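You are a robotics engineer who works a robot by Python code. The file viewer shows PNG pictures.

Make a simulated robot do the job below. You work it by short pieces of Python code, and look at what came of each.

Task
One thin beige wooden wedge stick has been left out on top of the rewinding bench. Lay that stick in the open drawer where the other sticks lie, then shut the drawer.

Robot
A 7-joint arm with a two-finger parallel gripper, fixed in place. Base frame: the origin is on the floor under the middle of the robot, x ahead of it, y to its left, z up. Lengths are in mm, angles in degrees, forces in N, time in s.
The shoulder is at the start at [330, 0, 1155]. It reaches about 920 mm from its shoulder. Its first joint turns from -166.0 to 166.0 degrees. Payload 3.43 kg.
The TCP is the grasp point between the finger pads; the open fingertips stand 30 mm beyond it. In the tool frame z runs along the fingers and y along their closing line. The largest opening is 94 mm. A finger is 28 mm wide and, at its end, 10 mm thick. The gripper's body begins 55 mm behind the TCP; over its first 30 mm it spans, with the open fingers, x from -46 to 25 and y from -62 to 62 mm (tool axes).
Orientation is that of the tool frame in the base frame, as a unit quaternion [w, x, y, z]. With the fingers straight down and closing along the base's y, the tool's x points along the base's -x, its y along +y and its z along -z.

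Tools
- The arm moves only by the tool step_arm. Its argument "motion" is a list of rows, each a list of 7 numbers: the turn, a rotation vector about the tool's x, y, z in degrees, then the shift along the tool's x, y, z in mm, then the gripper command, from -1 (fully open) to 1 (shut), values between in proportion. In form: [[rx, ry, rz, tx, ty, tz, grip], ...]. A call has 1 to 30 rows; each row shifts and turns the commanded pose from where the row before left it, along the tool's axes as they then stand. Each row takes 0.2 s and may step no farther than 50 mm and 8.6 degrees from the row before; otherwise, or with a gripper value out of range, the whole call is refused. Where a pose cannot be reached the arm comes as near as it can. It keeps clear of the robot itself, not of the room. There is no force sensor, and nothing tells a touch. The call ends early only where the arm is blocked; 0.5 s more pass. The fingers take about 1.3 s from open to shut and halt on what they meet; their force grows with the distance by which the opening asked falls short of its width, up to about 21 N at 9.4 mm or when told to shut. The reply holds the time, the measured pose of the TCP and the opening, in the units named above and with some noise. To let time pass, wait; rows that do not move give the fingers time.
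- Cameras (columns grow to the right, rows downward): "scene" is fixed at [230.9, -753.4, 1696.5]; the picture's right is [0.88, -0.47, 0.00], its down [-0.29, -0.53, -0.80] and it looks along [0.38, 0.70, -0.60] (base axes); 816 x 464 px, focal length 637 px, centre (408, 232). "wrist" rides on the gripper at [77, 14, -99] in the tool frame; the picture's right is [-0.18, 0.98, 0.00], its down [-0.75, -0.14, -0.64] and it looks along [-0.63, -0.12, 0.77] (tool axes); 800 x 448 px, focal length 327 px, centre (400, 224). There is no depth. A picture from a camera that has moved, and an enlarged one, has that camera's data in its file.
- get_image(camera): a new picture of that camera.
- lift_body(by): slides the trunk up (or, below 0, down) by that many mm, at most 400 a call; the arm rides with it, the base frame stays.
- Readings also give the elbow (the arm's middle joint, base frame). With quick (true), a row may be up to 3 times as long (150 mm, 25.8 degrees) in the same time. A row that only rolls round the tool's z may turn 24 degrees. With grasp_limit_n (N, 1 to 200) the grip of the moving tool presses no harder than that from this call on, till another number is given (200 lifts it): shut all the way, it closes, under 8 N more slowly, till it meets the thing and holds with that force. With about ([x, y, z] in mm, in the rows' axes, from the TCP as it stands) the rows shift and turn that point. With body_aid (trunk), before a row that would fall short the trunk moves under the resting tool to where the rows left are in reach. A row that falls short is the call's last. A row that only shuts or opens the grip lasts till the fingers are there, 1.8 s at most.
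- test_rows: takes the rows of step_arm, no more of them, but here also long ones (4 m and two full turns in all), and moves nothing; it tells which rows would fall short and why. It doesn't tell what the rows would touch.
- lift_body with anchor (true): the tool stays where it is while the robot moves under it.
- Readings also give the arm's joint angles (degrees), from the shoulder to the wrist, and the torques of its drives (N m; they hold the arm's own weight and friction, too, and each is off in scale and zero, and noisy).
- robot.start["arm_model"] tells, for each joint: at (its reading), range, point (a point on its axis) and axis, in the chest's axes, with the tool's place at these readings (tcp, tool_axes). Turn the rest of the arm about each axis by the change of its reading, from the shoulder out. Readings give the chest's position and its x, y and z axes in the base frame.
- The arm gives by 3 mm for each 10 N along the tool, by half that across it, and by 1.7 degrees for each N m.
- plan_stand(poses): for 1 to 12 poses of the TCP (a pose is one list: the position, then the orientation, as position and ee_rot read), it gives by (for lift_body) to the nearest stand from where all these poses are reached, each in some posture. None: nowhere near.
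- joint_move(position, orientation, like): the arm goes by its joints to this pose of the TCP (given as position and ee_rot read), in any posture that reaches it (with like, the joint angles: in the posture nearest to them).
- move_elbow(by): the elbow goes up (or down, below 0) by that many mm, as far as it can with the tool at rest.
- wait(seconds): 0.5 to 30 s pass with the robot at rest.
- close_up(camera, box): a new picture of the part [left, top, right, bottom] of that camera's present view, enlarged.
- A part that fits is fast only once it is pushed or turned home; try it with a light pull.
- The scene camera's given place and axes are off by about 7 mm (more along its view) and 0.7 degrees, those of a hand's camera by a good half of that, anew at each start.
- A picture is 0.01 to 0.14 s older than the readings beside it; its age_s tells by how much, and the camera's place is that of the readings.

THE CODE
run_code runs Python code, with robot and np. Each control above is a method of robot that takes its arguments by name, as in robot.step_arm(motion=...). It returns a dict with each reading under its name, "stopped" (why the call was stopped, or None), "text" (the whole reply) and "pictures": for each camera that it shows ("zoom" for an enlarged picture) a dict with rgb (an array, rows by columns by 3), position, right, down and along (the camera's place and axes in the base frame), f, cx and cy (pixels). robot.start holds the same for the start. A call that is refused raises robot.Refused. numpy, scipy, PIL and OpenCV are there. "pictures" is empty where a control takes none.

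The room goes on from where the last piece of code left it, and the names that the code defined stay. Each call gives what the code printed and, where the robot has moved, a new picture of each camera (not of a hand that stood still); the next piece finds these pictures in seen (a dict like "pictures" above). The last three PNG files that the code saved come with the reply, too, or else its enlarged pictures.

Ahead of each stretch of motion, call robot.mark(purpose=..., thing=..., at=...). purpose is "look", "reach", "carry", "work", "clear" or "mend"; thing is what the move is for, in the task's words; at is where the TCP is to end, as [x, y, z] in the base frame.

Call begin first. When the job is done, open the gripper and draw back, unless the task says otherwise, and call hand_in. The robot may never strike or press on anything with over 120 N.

Request:
begin()

```text
The code runs in /workdir/runs/start0.
t: 0.0
position: [440.8, 323.1, 1056.5]
ee_rot: [0.0, 0.0, 1.0, 0.0]
width: 93.8
joint angles: [-125.6, 82.0, 65.5, 120.3, -95.6, -115.2, 5.8]
joint torques: [0.34, 15.5, -8.22, -0.16, -1.06, 0.08, 0.06]
elbow: [142.2, 320.3, 1116.3]
trunk travel left (down, up): [-350.0, 260.0]
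chest position: [329.9, 1.5, 1155.4]
chest axes: [[1.0, 0.0, -0.0001], [0.0, 1.0, -0.0001], [0.0001, 0.0001, 1.0]]
at 0 s; pictures: scene, wrist
```

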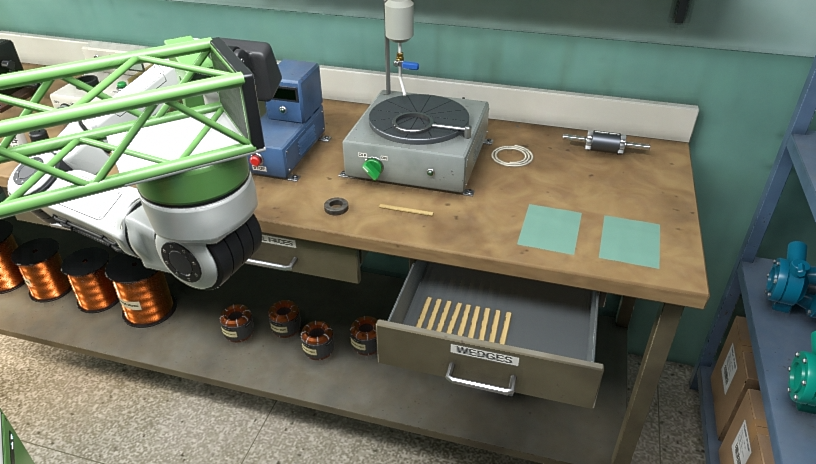

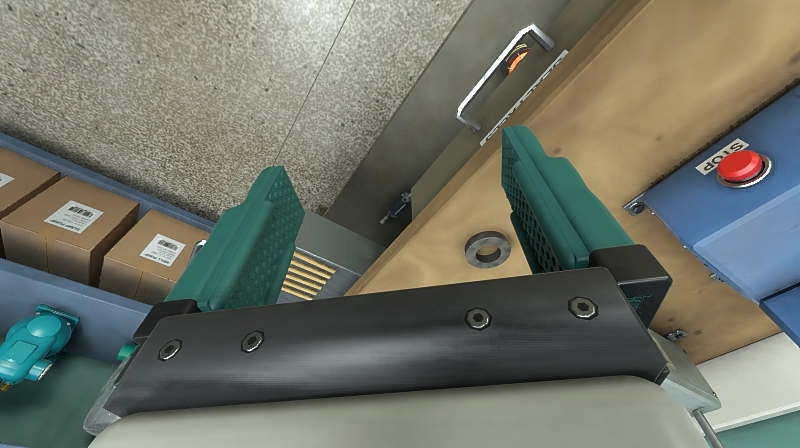

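```python
import numpy as np, json
from PIL import Image
s=robot.start
for k,v in s.items():
    if k!='pictures': print(k, v)
for c,p in s['pictures'].items():
    print(c,{k:(v if k!='rgb' else v.shape) for k,v in p.items()})
z1=robot.close_up(camera='scene',box=[340,170,476,247])
z2=robot.close_up(camera='scene',box=[360,250,630,420])
print(z1['text'])
print({k:(v if k!='rgb' else v.shape) for k,v in z1['pictures']['zoom'].items()})
```

```text
stopped None
text t: 0.0
position: [440.8, 323.1, 1056.5]
ee_rot: [0.0, 0.0, 1.0, 0.0]
width: 93.8
joint angles: [-125.6, 82.0, 65.5, 120.3, -95.6, -115.2, 5.8]
joint torques: [0.34, 15.5, -8.22, -0.16, -1.06, 0.08, 0.06]
elbow: [142.2, 320.3, 1116.3]
trunk travel left (down, up): [-350.0, 260.0]
chest position: [329.9, 1.5, 1155.4]
chest axes: [[1.0, 0.0, -0.0001], [0.0, 1.0, -0.0001], [0.0001, 0.0001, 1.0]]
t 0.0
position [440.8, 323.1, 1056.5]
ee_rot [0.0, 0.0, 1.0, 0.0]
width 93.8
joint angles [-125.6, 82.0, 65.5, 120.3, -95.6, -115.2, 5.8]
joint torques [0.34, 15.5, -8.22, -0.16, -1.06, 0.08, 0.06]
elbow [142.2, 320.3, 1116.3]
trunk travel left (down, up) [-350.0, 260.0]
chest position [329.9, 1.5, 1155.4]
chest axes [[1.0, 0.0, -0.0001], [0.0, 1.0, -0.0001], [0.0001, 0.0001, 1.0]]
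arm_model {'at': [-125.58, 82.01, 65.45, 120.31, -95.56, -115.16, 5.78], 'range': [[-164.0, 164.0], [-66.0, 124.0], [-147.0, 147.0], [2.0, 147.0], [-164.0, 164.0], [-115.0, 115.0], [-172.0, 172.0]], 'point': [[-0.1, -0.2, 100.2], [-0.1, -0.2, 0.2], [-64.2, 89.5, -15.2], [-187.4, 320.3, -35.8], [-97.9, 366.8, 12.2], [110.1, 322.9, 107.4], [110.1, 322.9, 37.4]], 'axis': [[0.0001, 0.0001, -1.0], [0.8133, 0.5819, 0.0001], [-0.5762, 0.8054, -0.1389], [0.4114, 0.1391, -0.9008], [0.9005, 0.0909, 0.4253], [0.1005, -0.9949, -0.0001], [0.0001, 0.0001, -1.0]], 'slides': [False, False, False, False, False, False, False], 'tcp': [110.1, 322.9, -97.6], 'tool_axes': [[-1.0, 0.0001, -0.0001], [0.0001, 1.0, 0.0001], [0.0001, 0.0001, -1.0]]}
scene {'position': array([ 230.9, -753.4, 1696.5]), 'right': array([ 0.8804, -0.4742,  0.    ]), 'down': array([-0.2868, -0.5325, -0.7964]), 'along': array([ 0.3776,  0.7011, -0.6048]), 'f': 637.4, 'cx': 408.0, 'cy': 232.0, 'age_s': 0.118, 'rgb': (464, 816, 3)}
wrist {'position': array([ 362.7,  336.9, 1156.4]), 'right': array([ 0.1838,  0.983 , -0.0012]), 'down': array([ 0.7539, -0.1402,  0.6418]), 'along': array([ 0.6307, -0.1189, -0.7669]), 'f': 326.9, 'cx': 400.0, 'cy': 224.0, 'age_s': 0.122, 'rgb': (448, 800, 3)}
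6.00 times; it has an f, cx and cy of its own
{'position': array([ 230.9, -753.4, 1696.5]), 'right': array([ 0.8804, -0.4742,  0.    ]), 'down': array([-0.2868, -0.5325, -0.7964]), 'along': array([ 0.3776,  0.7011, -0.6048]), 'f': 3824.5, 'cx': 408.0, 'cy': 373.0, 'age_s': 0.118, 'rgb': (464, 816, 3)}
at 0 s; pictures: 002_zoom.png, 003_zoom.png
```

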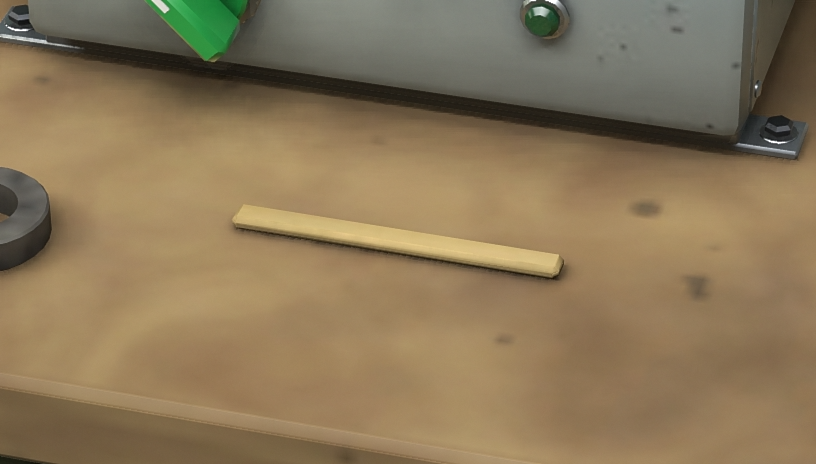

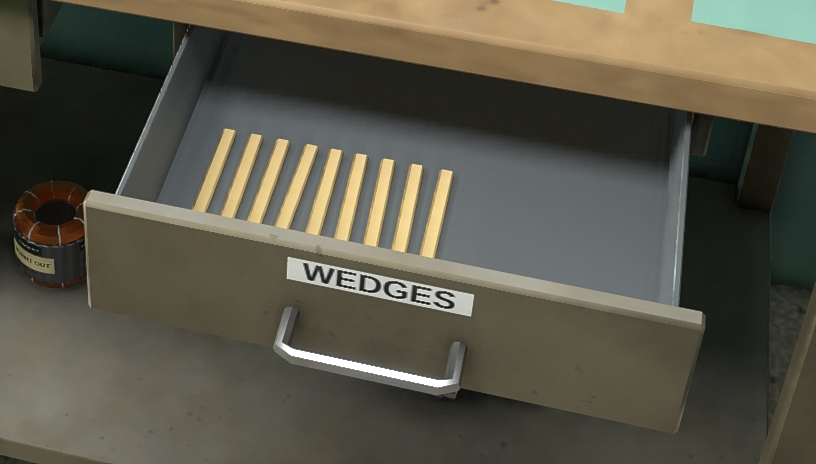

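```python
from scipy.spatial.transform import Rotation as R
def ray(p,u,v):
    d=np.array(p['along'])+np.array(p['right'])*(u-p['cx'])/p['f']+np.array(p['down'])*(v-p['cy'])/p['f']
    return np.array(p['position'],float), d/np.linalg.norm(d)
def onz(p,u,v,z):
    o,d=ray(p,u,v); return o+d*(z-o[2])/d[2]
def tri(*obs):
    A=np.zeros((3,3));b=np.zeros(3);rs=[]
    for p,u,v in obs:
        o,d=ray(p,u,v);M=np.eye(3)-np.outer(d,d);A+=M;b+=M@o;rs.append((o,M))
    x=np.linalg.solve(A,b)
    return x,[round(float(np.linalg.norm(M@(x-o))),1) for o,M in rs]
def proj(p,X):
    d=np.array(X,float)-p['position']
    z=d@p['along']
    return np.array([p['cx']+p['f']*(d@p['right'])/z,p['cy']+p['f']*(d@p['down'])/z])
def zoom(cam,box):
    return robot.close_up(camera=cam,box=box)['pictures']['zoom']
S0=s['pictures']['scene'];W0=s['pictures']['wrist']
Z_stick=z1['pictures']['zoom'];Z_dr=z2['pictures']['zoom']
a=zoom('scene',[230,140,366,217]); b=zoom('wrist',[440,200,573,275]); c=zoom('wrist',[620,115,800,216])
for q in (a,b,c): print(q['f'],q['cx'],q['cy'])
```

```text
3824.5 1068.0 553.0
1952.5 -236.2 143.4
1449.9 -974.3 483.5
at 0 s; pictures: 004_zoom.png, 005_zoom.png, 006_zoom.png
```

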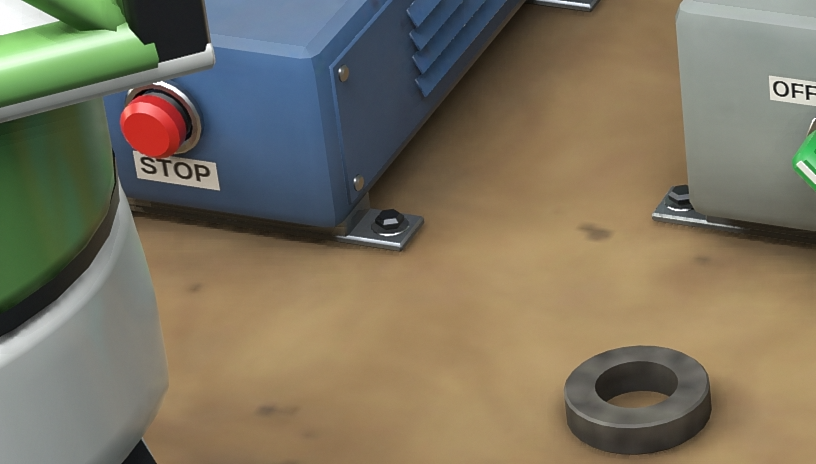

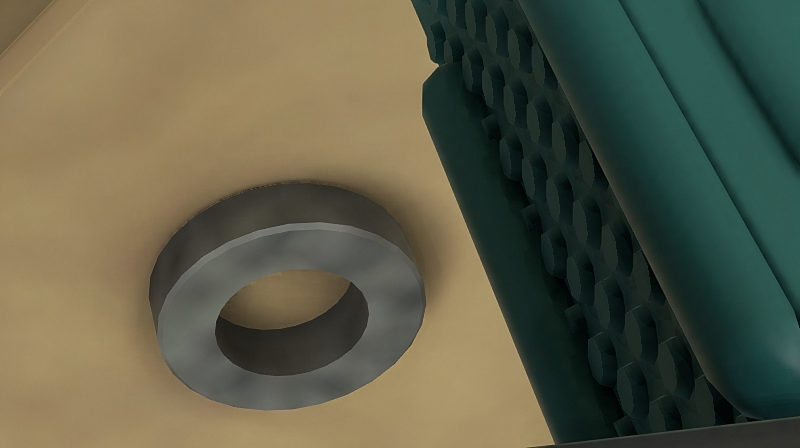

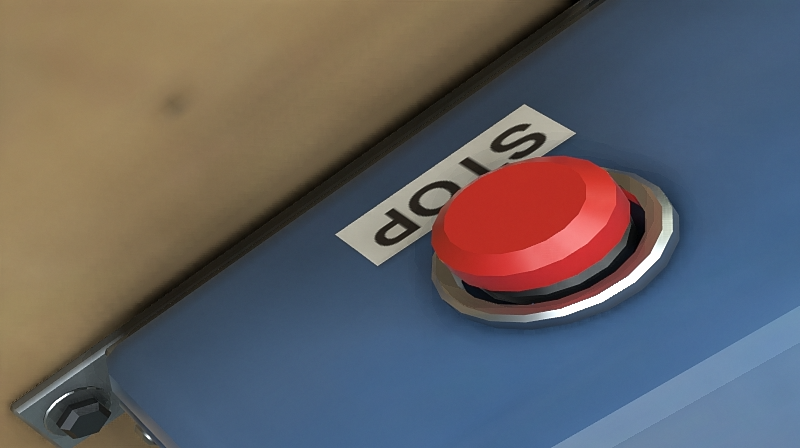

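```python
print('ring top',tri((a,637,384),(b,292,322)))
print('bolt',tri((a,390,216),(c,83,420)))
print('button',tri((a,148,127),(c,515,207)))
print('label BR',tri((a,220,191),(c,335,234)))
print('spot',tri((a,195,288),(c,175,103)))
print('plate corner',tri((a,402,248),(c,10,407)))
d=zoom('wrist',[260,230,393,305]); e=zoom('scene',[370,280,506,357]); f=zoom('wrist',[430,10,610,160])
```

```text
ring top (array([661.56838523, 389.31360299, 865.7123486 ]), [6.2, 6.2])
bolt (array([621.28448179, 551.39976042, 865.18030897]), [7.3, 7.3])
button (array([534.13852783, 572.72607555, 920.28028821]), [6.8, 6.8])
label BR (array([560.39176456, 575.39909844, 883.09610277]), [8.4, 8.4])
spot (array([541.14710975, 557.46483741, 851.91741396]), [8.6, 8.6])
plate corner (array([621.063338  , 538.63756737, 856.82894296]), [7.3, 7.3])
at 0 s; pictures: 007_zoom.png, 008_zoom.png, 009_zoom.png
```

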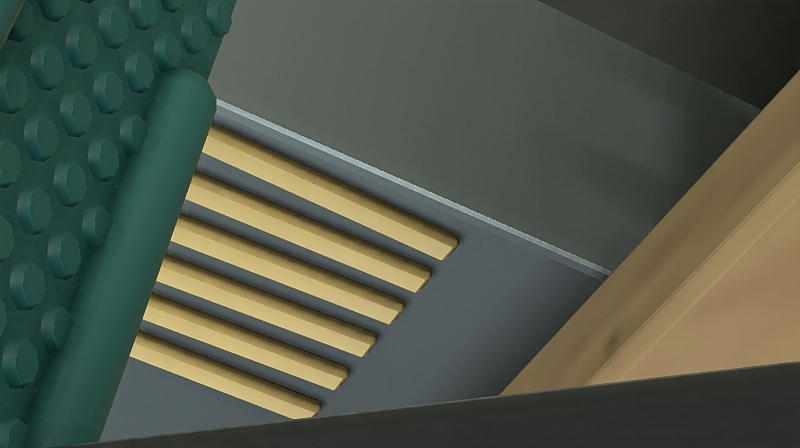

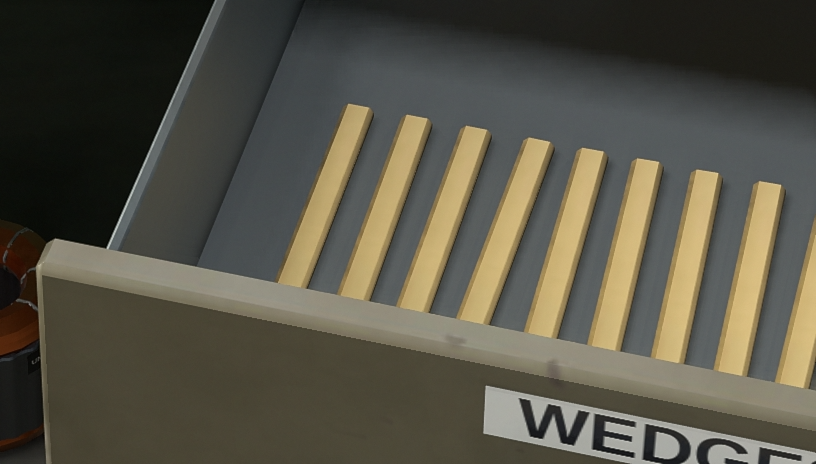

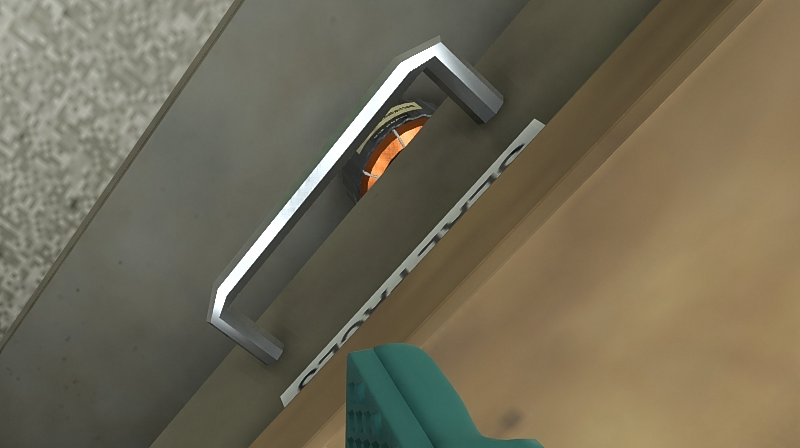

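```python
np.set_printoptions(precision=1,suppress=True)
zb=852
A_=onz(Z_stick,240,214,zb+3);B_=onz(Z_stick,559,263,zb+3)
print('stick',A_,B_,(A_+B_)/2,np.linalg.norm(A_-B_),np.degrees(np.arctan2(*(B_-A_)[[1,0]])))
print('edge',onz(Z_stick,0,378,zb),onz(Z_stick,560,462,zb),onz(S0,708,294,zb),onz(S0,690,142,zb))
print('edge w',onz(W0,350,290,zb),onz(W0,640,15,zb))
print('machine',onz(Z_stick,735,135,zb+4),onz(Z_stick,50,38,zb+4))
print('stick ends in drawer')
for (u,v),(u2,v2) in zip([(358,105),(417,116),(477,127),(539,139),(593,150),(648,160)],[(450,250),(422,283),(394,315),(367,347),(338,381),(310,412)]):
    print(tri((e,u,v),(d,u2,v2)))
g=zoom('scene',[230,225,380,310]); h=zoom('wrist',[170,200,320,285]); i_=zoom('scene',[500,280,700,420])
```

```text
stick [747.3 341.8 855. ] [839.2 255.6 855. ] [793.2 298.7 855. ] 125.99423846272855 -43.213216569566804
edge [625.8 293.4 852. ] [780.8 154.1 852. ] [1176.7 -226.   852. ] [1616.1  218.3  852. ]
edge w [723.3 194.7 852. ] [436.  515.8 852. ]
machine [943.5 296.7 856. ] [734.1 491.  856. ]
stick ends in drawer
(array([771.5, 133. , 745.4]), [15.5, 15.5])
(array([787.6, 118.8, 743.7]), [14.6, 14.6])
(array([803.8, 104.2, 742.1]), [13.7, 13.7])
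(array([820.5,  89.2, 740.2]), [13.0, 13.0])
(array([834.2,  74.4, 741.2]), [13.1, 13.1])
(array([848. ,  59.8, 741.8]), [12.7, 12.7])
at 0 s; pictures: 010_zoom.png, 011_zoom.png, 012_zoom.png
```

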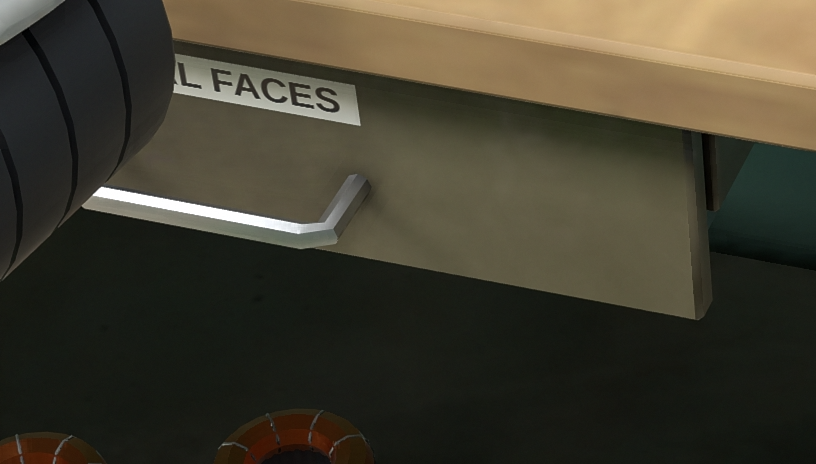

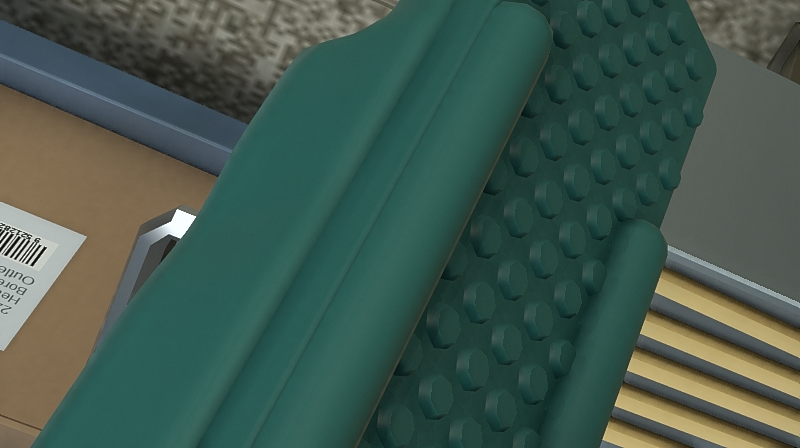

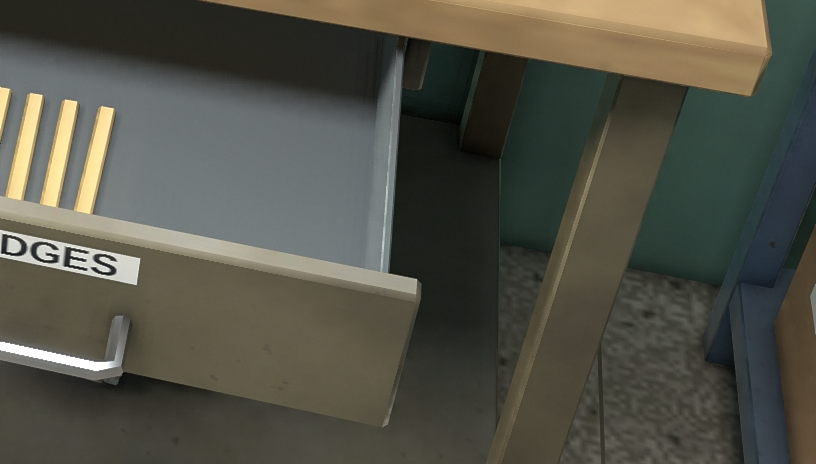

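```python
se=[(358,105),(417,116),(477,127),(539,139),(593,150),(648,160),(707,171),(769,183)]
we=[(450,250),(422,283),(394,315),(367,347),(338,381),(310,412)]
for sh in range(3):
    print(sh)
    for (u,v),(u2,v2) in zip(se[sh:],we):
        print('  ',tri((e,u,v),(d,u2,v2)))
print('other handle',tri((g,358,182),(f,274,354)), tri((g,360,125),(f,281,397)))
```

```text
0
   (array([771.5, 133. , 745.4]), [15.5, 15.5])
   (array([787.6, 118.8, 743.7]), [14.6, 14.6])
   (array([803.8, 104.2, 742.1]), [13.7, 13.7])
   (array([820.5,  89.2, 740.2]), [13.0, 13.0])
   (array([834.2,  74.4, 741.2]), [13.1, 13.1])
   (array([848. ,  59.8, 741.8]), [12.7, 12.7])
1
   (array([790.7, 126.3, 732.3]), [11.5, 11.5])
   (array([807.1, 111.6, 730.7]), [10.7, 10.7])
   (array([824. ,  96.4, 728.8]), [9.8, 9.8])
   (array([838.2,  82. , 728.9]), [9.8, 9.8])
   (array([852.1,  67. , 730.3]), [9.8, 9.8])
   (array([867.1,  51.6, 730.4]), [9.3, 9.3])
2
   (array([810.5, 119.4, 718.8]), [7.4, 7.4])
   (array([827.6, 104. , 717. ]), [6.7, 6.7])
   (array([841.8,  89.4, 717.1]), [6.5, 6.5])
   (array([856.3,  74.8, 717.5]), [6.3, 6.3])
   (array([871.4,  58.9, 718.4]), [6.2, 6.2])
   (array([887.4,  42.7, 718.2]), [5.7, 5.7])
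other handle (array([557.1, 404.9, 731.8]), [7.0, 7.0]) (array([560.6, 401.4, 765.6]), [7.5, 7.5])
at 0 s; pictures: none, as the robot has not moved
```

```python
def q2R(q): return R.from_quat([q[1],q[2],q[3],q[0]])
def R2q(r):
    x,y,z,w=r.as_quat(); return [float(w),float(x),float(y),float(z)]
Rdown=q2R([0,0,1,0])
def yawR(a): return R.from_euler('z',a,degrees=True)*Rdown
def grip(w): return float(np.clip(1-2*w/94.0,-1,1))
def rows_from(poses,p0,r0):
    rows=[];p=np.array(p0,float);r=r0
    for (P,Rr,g) in poses:
        rv=(r.inv()*Rr).as_rotvec(degrees=True); t=r.inv().apply(np.array(P,float)-p)
        rows.append([float(x) for x in (*rv,*t,g)]); p=np.array(P,float);r=Rr
    return rows
def seg(p0,r0,p1,r1,g0,g1,n,ease=True,ctrl=None):
    out=[];p0=np.array(p0,float);p1=np.array(p1,float);rv=(r0.inv()*r1).as_rotvec()
    for k in range(1,n+1):
        u=k/n
        if ease: u=0.5*u+0.5*(3*u*u-2*u**3)
        if ctrl is None: P=p0+(p1-p0)*u
        elif len(ctrl)==1: P=(1-u)**2*p0+2*u*(1-u)*np.array(ctrl[0])+u*u*p1
        else: P=(1-u)**3*p0+3*u*(1-u)**2*np.array(ctrl[0])+3*u*u*(1-u)*np.array(ctrl[1])+u**3*p1
        out.append((P,r0*R.from_rotvec(rv*u),g0+(g1-g0)*u))
    return out
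def chk(rows):
    a=np.array(rows);print('n',len(rows),'max turn',np.linalg.norm(a[:,:3],axis=1).max().round(2),'max step',np.linalg.norm(a[:,3:6],axis=1).max().round(1))
nn=np.array([0.693,0.721,0]);tt=np.array([0.721,-0.693,0])
def nt(P): return np.array([P@nn,P@tt,P[2]])
for z in (790,800,810):
    print(z,nt(onz(Z_dr,90,192,z)),nt(onz(Z_dr,703,312,z)))
print('last stick back end',nt(onz(Z_dr,446,171,718)))
print('knob',nt(onz(S0,372,170,900)))
p0=np.array(s['position']);r0=q2R(s['ee_rot'])
P1=np.array([793,299,985.]);R1=yawR(-43.2)
poses=seg(p0,r0,P1,R1,-1,grip(40),11,ctrl=[[680,305,1056]])
rows=rows_from(poses,p0,r0);chk(rows)
more=seg(P1,R1,[793,299,882],R1,0,0,3)+seg([793,299,882],R1,[793,299,960],R1,0,0,2)
Pd=585*nn+690*tt
more+=seg([793,299,960],R1,Pd+[0,0,920],yawR(46.2),0,0,10,ease=False)+seg(Pd+[0,0,920],yawR(46.2),Pd+[0,0,745],yawR(46.2),0,0,4,ease=False)
print(robot.test_rows(motion=rows)['text'])
print(robot.test_rows(motion=rows_from(poses+more,p0,r0))['text'])
```

```text
790 [471.1 389.8 790. ] [474.1 823.9 790. ]
800 [461.7 393.1 800. ] [464.7 822.4 800. ]
810 [452.3 396.4 810. ] [455.2 820.9 810. ]
last stick back end [637.4 632.4 718. ]
knob [838.3 259.9 900. ]
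n 11 max turn 4.9 max step 42.9
every row is in reach
every row is in reach
at 0 s; pictures: scene, wrist
```

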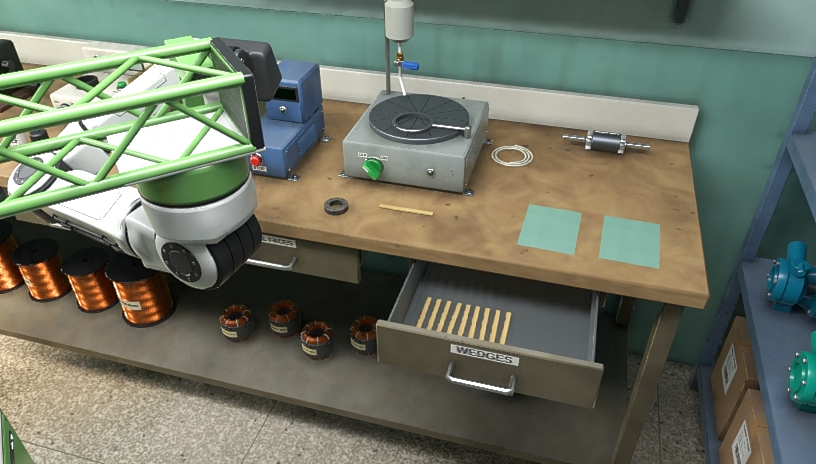

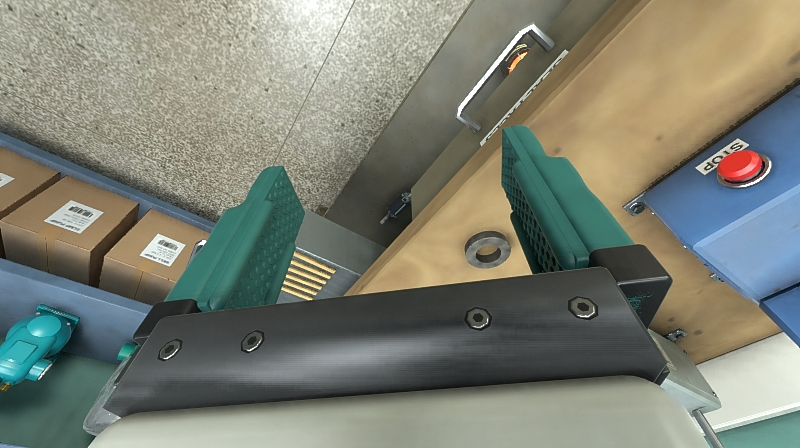

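```python
P1=np.array([791,299,965.])
poses=seg(p0,r0,P1,R1,-1,grip(40),11,ctrl=[[720,305,1056]])
rows=rows_from(poses,p0,r0);chk(rows)
robot.mark(purpose='reach',thing='wedge stick',at=[793,299,883])
r=robot.step_arm(motion=rows);print(r['text'])
cmdP,cmdR=P1.copy(),R1
print(R2q(R1))
```

```text
n 11 max turn 4.9 max step 46.6
t: 2.3
position: [650.0, 311.4, 1035.4]
ee_rot: [0.0, 0.165, 0.986, -0.004]
width: 57.5
joint angles: [-93.4, 87.7, 71.2, 99.7, -91.3, -108.9, 12.9]
joint torques: [4.57, 25.05, -10.34, 0.66, -1.1, 0.17, 0.01]
elbow: [340.8, 370.8, 1136.8]
joints allow a turn about the tool's z of: [150.0, -60.0]
trunk travel left (down, up): [-332.0, 278.0]
chest position: [330.2, 1.4, 1136.6]
chest axes: [[1.0, -0.0001, -0.0001], [0.0001, 1.0, -0.0001], [0.0001, 0.0001, 1.0]]
stopped in row 7: the arm was blocked; the commanded pose is now the measured one
[0.0, 0.36812455268467803, 0.9297764858882515, 0.0]
at 2 s; pictures: scene, wrist
```

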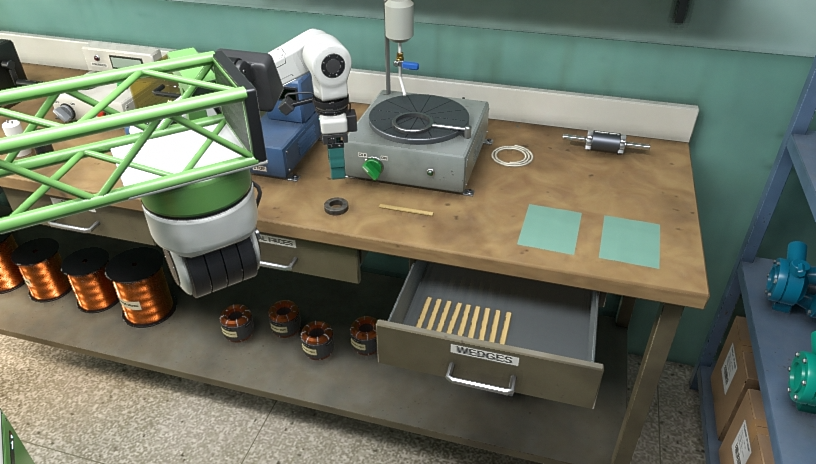

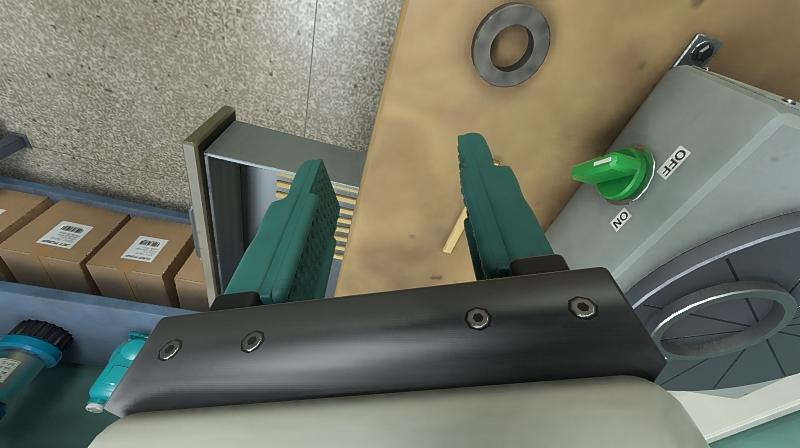

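```python
S1=seen['scene'];W1=seen['wrist'];r1=r
for k,(P,Rr,g_) in enumerate(poses): print(k+1,P,Rr.as_euler('zyx',degrees=True))
print(proj(S1,r['elbow']),proj(S1,r['position']))
_=zoom('scene',[150,10,400,200]); _=zoom('scene',[0,0,300,220])
```

```text
1 [ 472.   321.1 1056.1] [-177.5    0.  -180. ]
2 [ 512.1  318.5 1054.7] [-174.2    0.   180. ]
3 [ 557.1  315.5 1051.6] [-170.2    0.  -180. ]
4 [ 603.3  312.4 1046.2] [-165.7    0.   180. ]
5 [ 647.4  309.4 1038.3] [-160.9    0.  -180. ]
6 [ 687.1  306.7 1027.9] [-155.9    0.   180. ]
7 [ 720.9  304.3 1015.5] [-151.1    0.   180. ]
8 [ 747.9  302.4 1001.7] [-146.6    0.   180. ]
9 [768.1 300.8 987.8] [-142.6    0.   180. ]
10 [782.2 299.7 975.1] [-139.3    0.   180. ]
11 [791. 299. 965.] [-136.8    0.   180. ]
[169.9 131.4] [341.6 153.5]
at 2 s; pictures: 018_zoom.png, 019_zoom.png
```

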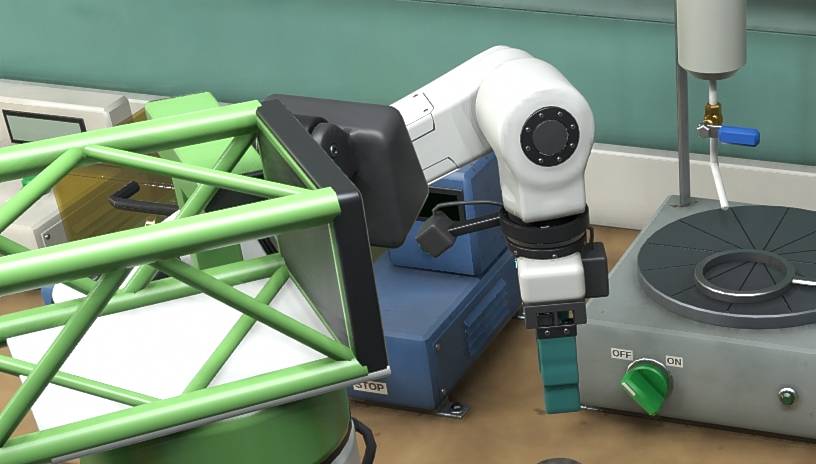

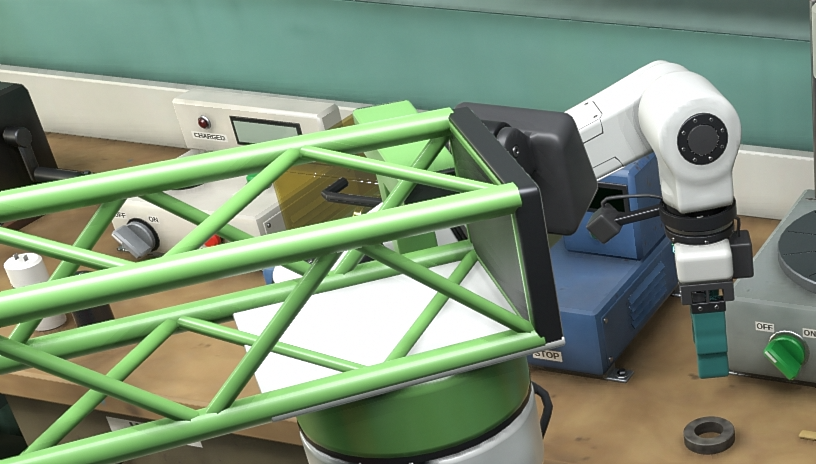

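```python
a1=zoom('wrist',[440,0,590,95]); b1=zoom('wrist',[170,95,370,260]); c1=zoom('wrist',[560,130,720,240])
for q in (a1,b1,c1): print(q['f'],q['cx'],q['cy'],q['rgb'].shape)
print(r['chest position'])
```

```text
1541.5 -142.3 1056.3 (448, 800, 3)
887.5 753.0 350.3 (448, 800, 3)
1331.3 -577.5 382.8 (448, 800, 3)
[330.2, 1.4, 1136.6]
at 2 s; pictures: 020_zoom.png, 021_zoom.png, 022_zoom.png
```

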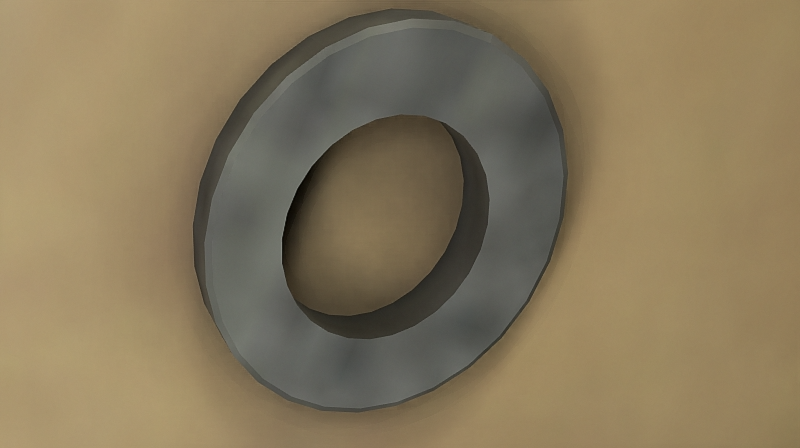

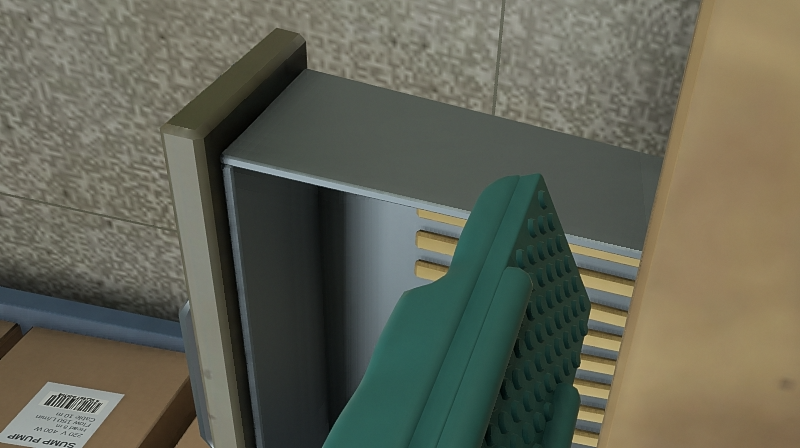

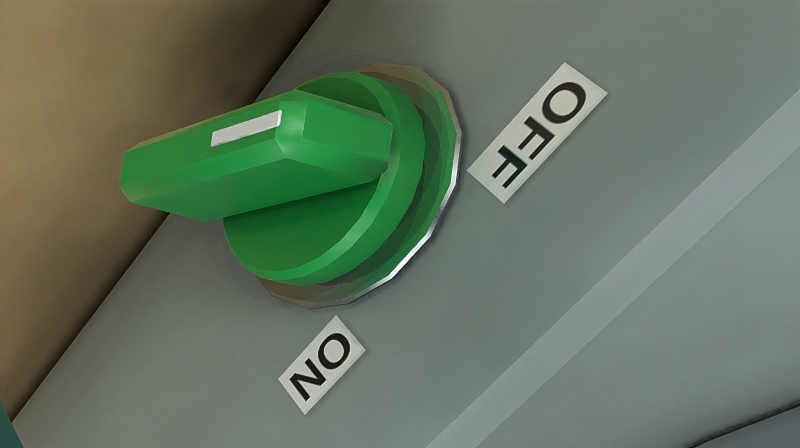

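```python
d1=zoom('wrist',[400,215,533,290]); e1=zoom('scene',[325,135,461,212]); f1=zoom('wrist',[640,20,773,95])
```

```text
at 2 s; pictures: 023_zoom.png, 024_zoom.png, 025_zoom.png
```

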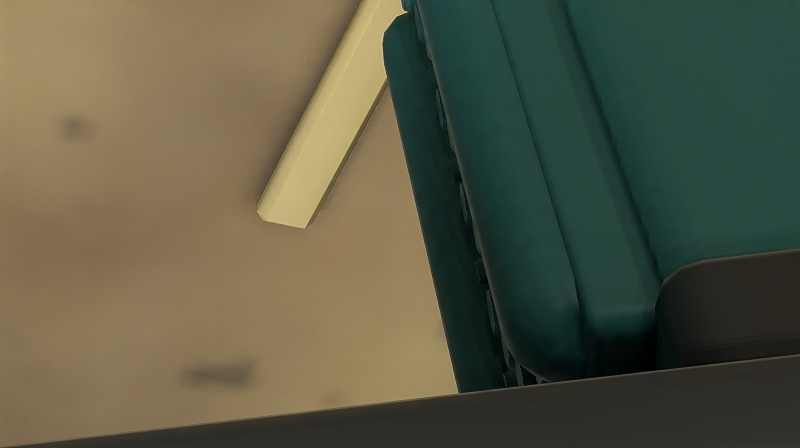

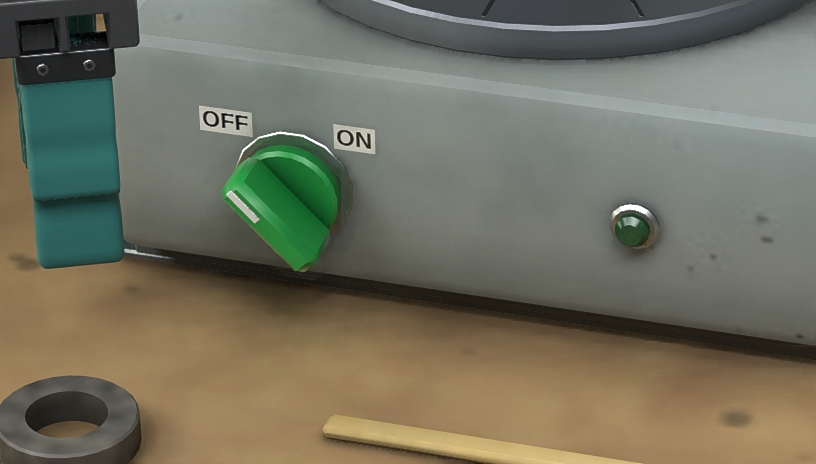

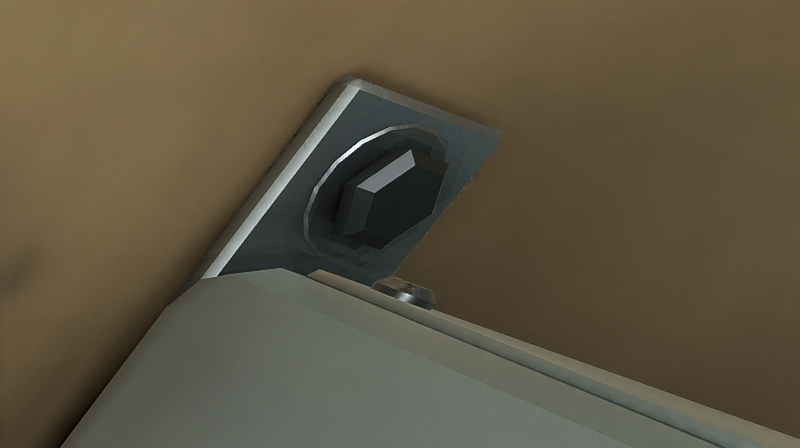

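```python
from scipy.optimize import least_squares
# each obs: (pic, view id, u, v, sigma in px of that pic)
pts={}
def add(name,*obs): pts.setdefault(name,[]).extend(obs)
add('ring',(a,'S',637,384,2),(b,'W0',292,322,2),(a1,'W1',386,227,4))
add('bolt',(a,'S',390,215,3),(c,'W0',83,420,3))
add('button',(a,'S',148,127,3),(c,'W0',515,207,4))
add('labBR',(a,'S',220,191,2),(c,'W0',335,234,2))
add('b_spot',(a,'S',195,288,2),(c,'W0',175,103,3))
add('plate',(a,'S',402,248,3),(c,'W0',10,407,4))
for k,((u,v),(u2,v2)) in enumerate(zip(se[2:],we)): add('st%d'%(k+2),(e,'S',u,v,3),(d,'W0',u2,v2,5))
add('oh',(g,'S',358,182,5),(f,'W0',274,354,5)); add('ol',(g,'S',360,125,2),(f,'W0',281,397,2))
for nme,p_,q_ in [('off1',(199,106),(608,93)),('off2',(252,112),(503,204)),('off3',(252,137),(467,171)),('off4',(200,131),(566,62)),('on1',(333,124),(367,350)),('on2',(375,128),(306,415)),('on3',(375,154),(278,379)),('on4',(334,149),(335,316))]:
    add(nme,(e1,'S',*p_,2),(c1,'W1',*q_,2))
add('b_s1',(Z_stick,'S',504,339,2),(d1,'W1',75,128,3)); add('b_s2',(Z_stick,'S',696,287,4),(d1,'W1',222,374,6))
add('stickR',(Z_stick,'S',557,261,3),(d1,'W1',285,224,3))
add('gbolt',(a,'S',680,191,4),(f1,'W1',396,203,5))
add('dfTL',(e,'S',50,252,5),(b1,'W1',180,130,4))
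known=[]
Rh=q2R(r1['ee_rot']);Ph=np.array(r1['position'])
known.append((Ph+Rh.apply([0,-57.5/2-9,30]),e1,'S',80,265,8))
def corr(p,rot,tr):
    M=np.array([p['right'],p['down'],p['along']]).T
    M2=M@R.from_rotvec(np.radians(rot)).as_matrix()
    q=dict(p);q['position']=np.array(p['position'])+M@tr;q['right'],q['down'],q['along']=M2.T
    return q
def BA(verbose=True):
    global CAL,X,ZB,VIEWS
    names=list(pts);VIEWS=sorted({o[1] for v in pts.values() for o in v if o[1]!='S'})
    x0=np.concatenate([np.zeros(12+6*len(VIEWS)),[852]]+[tri(*[(o[0],o[2],o[3]) for o in pts[n_]])[0] for n_ in names])
    off=13+6*len(VIEWS)
    def cam(x,p,vid):
        if vid=='S': return corr(p,x[0:3],x[3:6])
        j=12+6*VIEWS.index(vid)
        return corr(p,x[6:9]+x[j:j+3],x[9:12]+x[j+3:j+6])
    def res(x):
        o=[x[0:3]/0.5,x[3:6]/np.array([5,5,8]),x[6:9]/0.3,x[9:12]/3]
        for j in range(len(VIEWS)): o+= [x[12+6*j:15+6*j]/0.08,x[15+6*j:18+6*j]/0.4]
        for k,n_ in enumerate(names):
            Xk=x[off+3*k:off+3*k+3]
            for p,vid,u,v,sg in pts[n_]: o.append((proj(cam(x,p,vid),Xk)-[u,v])/sg)
            if n_.startswith('b_'): o.append([(Xk[2]-x[off-1])/0.2])
        for Xk,p,vid,u,v,sg in known: o.append((proj(cam(x,p,vid),Xk)-[u,v])/sg)
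        return np.concatenate(o)
    so=least_squares(res,x0,loss='soft_l1',f_scale=2)
    x=so.x;CAL=x;X={n_:x[off+3*k:off+3*k+3] for k,n_ in enumerate(names)};ZB=x[off-1]
    C=np.linalg.inv(so.jac.T@so.jac);sd=np.sqrt(np.diag(C))
    with np.printoptions(precision=2):
        print('cost',so.cost,'scene',x[:6],'wrist',x[6:12],'bench z',ZB.round(2),'+-',sd[off-1].round(2))
    if verbose:
        for k,n_ in enumerate(names): print(n_,X[n_],sd[off+3*k:off+3*k+3],[ (proj(cam(x,p,vid),X[n_])-[u,v]).round(0).tolist() for p,vid,u,v,sg in pts[n_]])
def cS(p): return corr(p,CAL[0:3],CAL[3:6])
def cW(p,vid=None):
    if vid in VIEWS:
        j=12+6*VIEWS.index(vid); return corr(p,CAL[6:9]+CAL[j:j+3],CAL[9:12]+CAL[j+3:j+6])
    return corr(p,CAL[6:9],CAL[9:12])
BA()
A_=onz(cS(Z_stick),240,212,ZB+4);B_=onz(cS(Z_stick),557,261,ZB+4)
print('stick',A_,B_,(A_+B_)/2,np.linalg.norm(A_-B_),np.degrees(np.arctan2(*(B_-A_)[[1,0]])))
```

```text
cost 13.736931178629069 scene [0.42 0.38 0.45 0.61 2.51 0.35] wrist [ 0.13  0.17 -0.09  0.16  0.73  1.39] bench z 850.79 +- 3.49
ring [672.3 393.6 863.2] [2.4 3.3 3.3] [[-0.0, 3.0], [1.0, 1.0], [-1.0, -1.0]]
bolt [635.2 562.8 859.5] [3.2 4.8 4. ] [[-1.0, 2.0], [0.0, 1.0]]
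button [548.2 589.1 912.3] [3.2 5.5 4.1] [[-1.0, 3.0], [1.0, 2.0]]
labBR [574.2 589.4 876.8] [3.  5.  3.9] [[1.0, -2.0], [-0.0, -1.0]]
b_spot [551.  564.7 850.8] [2.6 4.6 3.5] [[-0.0, -2.0], [-1.0, -0.0]]
plate [634.3 548.8 851.8] [3.2 4.7 4.1] [[-0.0, 1.0], [0.0, 1.0]]
st2 [818.1 121.1 716.5] [3.1 3.2 4.8] [[1.0, -2.0], [-2.0, -6.0]]
st3 [835.5 105.6 714.8] [3.2 3.2 4.9] [[1.0, -1.0], [-1.0, -4.0]]
st4 [849.8  90.9 714.8] [3.3 3.2 4.9] [[1.0, -1.0], [-1.0, -3.0]]
st5 [864.3  76.2 715.1] [3.4 3.2 5. ] [[1.0, -1.0], [-1.0, -3.0]]
st6 [879.5  60.2 715.8] [3.5 3.2 5. ] [[1.0, -1.0], [-1.0, -3.0]]
st7 [895.7  43.9 715.6] [3.6 3.2 5.1] [[0.0, -0.0], [-0.0, -1.0]]
oh [563.5 407.1 735. ] [3.1 4.4 5.3] [[-1.0, 1.0], [0.0, 2.0]]
ol [567.4 403.8 768. ] [2.4 3.6 3.9] [[-0.0, 0.0], [0.0, 0.0]]
off1 [767.3 466.3 937.8] [3.1 3.8 3.5] [[1.0, -1.0], [-0.0, -0.0]]
off2 [782.7 450.5 938.2] [3.1 3.6 3.4] [[-0.0, 0.0], [0.0, 0.0]]
off3 [782.6 450.7 927.3] [3.1 3.7 3.5] [[1.0, -1.0], [-0.0, -0.0]]
off4 [767.6 466.7 926.6] [3.1 3.8 3.6] [[1.0, -2.0], [-0.0, -1.0]]
on1 [806.7 427.1 938. ] [3.1 3.5 3.3] [[0.0, -0.0], [-0.0, -0.0]]
on2 [818.8 415.1 938.1] [3.1 3.4 3.3] [[-1.0, 2.0], [0.0, 1.0]]
on3 [818.7 414.9 927. ] [3.1 3.4 3.3] [[-0.0, 0.0], [0.0, 0.0]]
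on4 [806.7 426.7 927. ] [3.1 3.5 3.4] [[0.0, -0.0], [-0.0, -0.0]]
b_s1 [814.4 233.8 850.8] [2.7 2.9 3.5] [[-1.0, 2.0], [1.0, 2.0]]
b_s2 [894.9 227.5 850.8] [3.3 3.2 3.5] [[-1.0, 2.0], [1.0, 2.0]]
stickR [852.9 260.7 856.6] [3.  3.  3.6] [[-1.0, 2.0], [1.0, 1.0]]
gbolt [748.5 520.1 862. ] [3.6 4.9 5.2] [[2.0, -2.0], [-1.0, -1.0]]
dfTL [610.8  62.  800.8] [2.3 3.2 3.9] [[-4.0, 2.0], [1.0, 3.0]]
stick [764.7 352.1 854.8] [855.4 263.8 854.8] [810.1 307.9 854.8] 126.58508794105411 -44.20551812346174
at 2 s; pictures: none, as the robot has not moved
```

```python
pc=np.array(r['position']);rc=q2R(r['ee_rot'])
P1=np.array([808,307,945.]);R1=yawR(-44.2)
poses=seg(pc,rc,P1,R1,grip(57),grip(40),11,ctrl=[[770,308,1020]])
rows=rows_from(poses,pc,rc);chk(rows)
print(robot.test_rows(motion=rows)['text'])
robot.mark(purpose='reach',thing='wedge stick',at=[808,307,882])
r=robot.step_arm(motion=rows);print(r['text'])
cmdP,cmdR=P1.copy(),R1
print(R2q(R1))
```

```text
n 11 max turn 2.86 max step 21.4
every row is in reach
t: 5.1
position: [807.3, 306.1, 948.0]
ee_rot: [-0.002, 0.377, 0.926, 0.0]
width: 39.4
joint angles: [-70.7, 80.5, 74.0, 73.7, -76.1, -102.6, 44.3]
joint torques: [0.0, 20.96, -9.25, 2.22, -1.09, 0.18, 0.07]
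elbow: [485.3, 336.5, 1090.7]
joints allow a turn about the tool's z of: [40.0, -220.0]
trunk travel left (down, up): [-340.0, 270.0]
chest position: [329.9, -0.1, 1142.6]
chest axes: [[1.0, 0.0, -0.0002], [0.0, 1.0, -0.0002], [0.0002, 0.0002, 1.0]]
[0.0, 0.37622426313936563, 0.9265286308718373, 0.0]
at 5 s; pictures: scene, wrist
```

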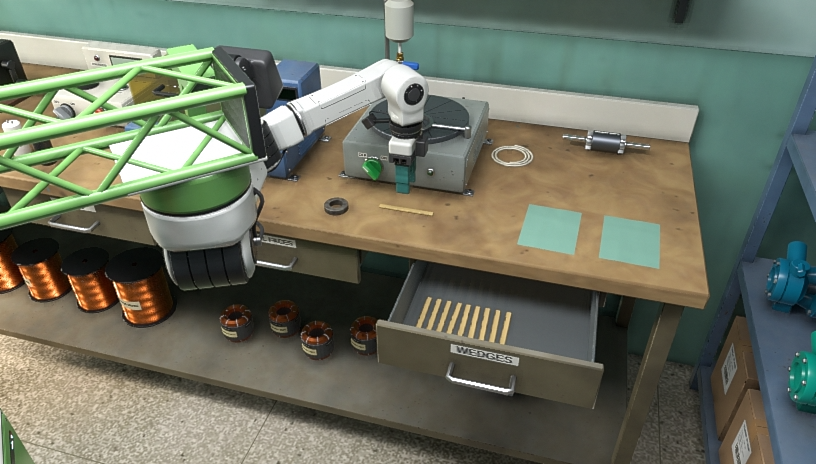

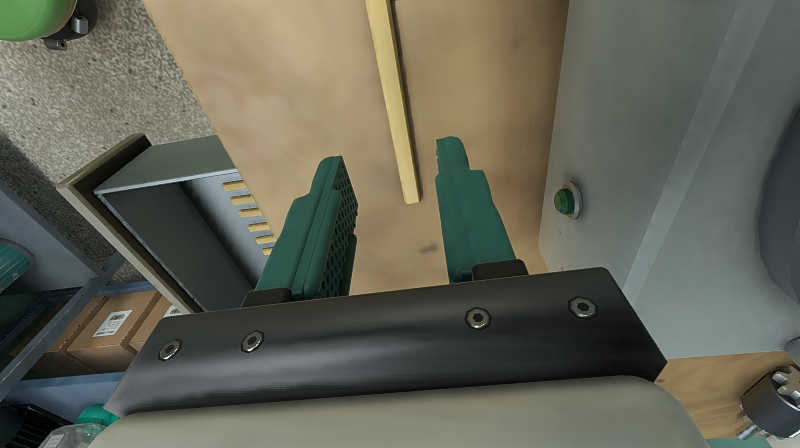

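```python
r2=r;W2=seen['wrist'];S2=seen['scene']
a2=zoom('wrist',[330,120,530,270]); b2=zoom('wrist',[310,0,470,90]); c2=zoom('scene',[340,140,476,217])
print(W2['position'],a2['position'],b2['position'])
print(robot.get_image(camera='wrist')['text'])
```

```text
[ 763.9  370.2 1047.6] [ 763.9  370.2 1047.6] [ 763.9  370.2 1047.6]
taken
at 5 s; pictures: 029_zoom.png, 030_zoom.png, 031_zoom.png
```

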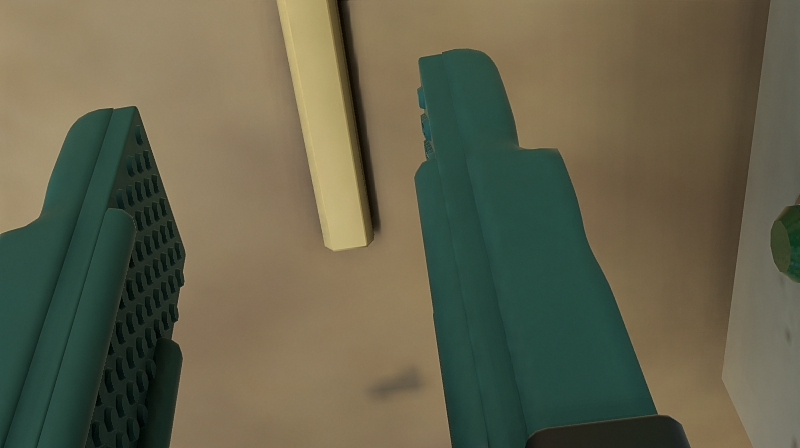

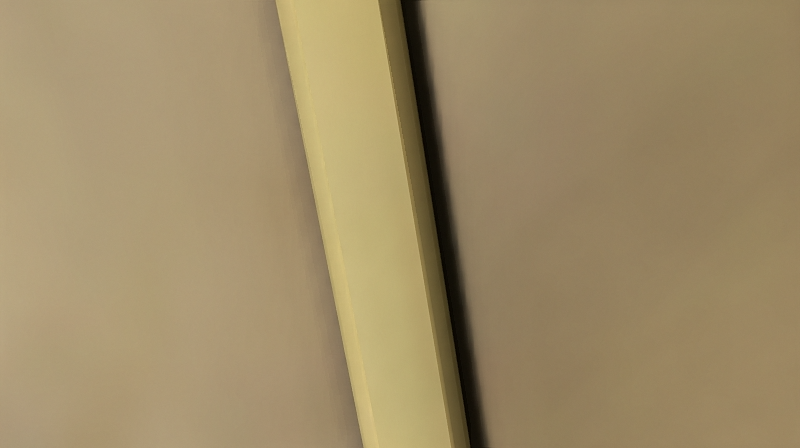

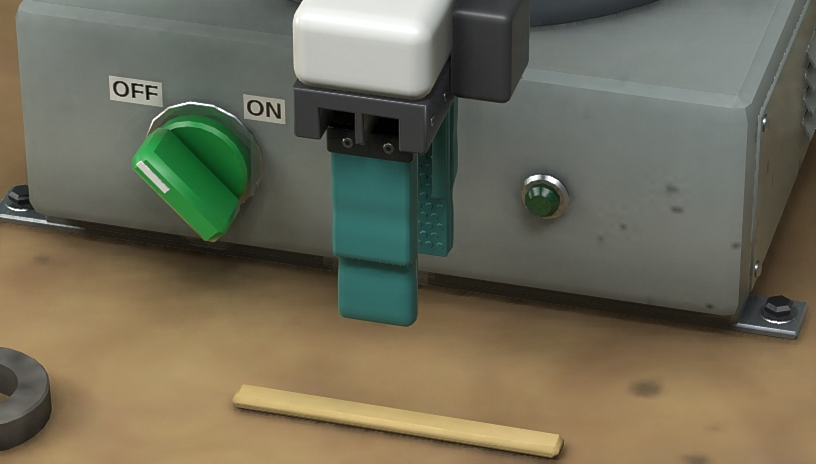

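```python
d2=zoom('wrist',[40,115,290,265]); e2=zoom('wrist',[520,165,653,240]); f2=zoom('scene',[330,50,480,200])
```

```text
at 5 s; pictures: 033_zoom.png, 034_zoom.png, 035_zoom.png
```

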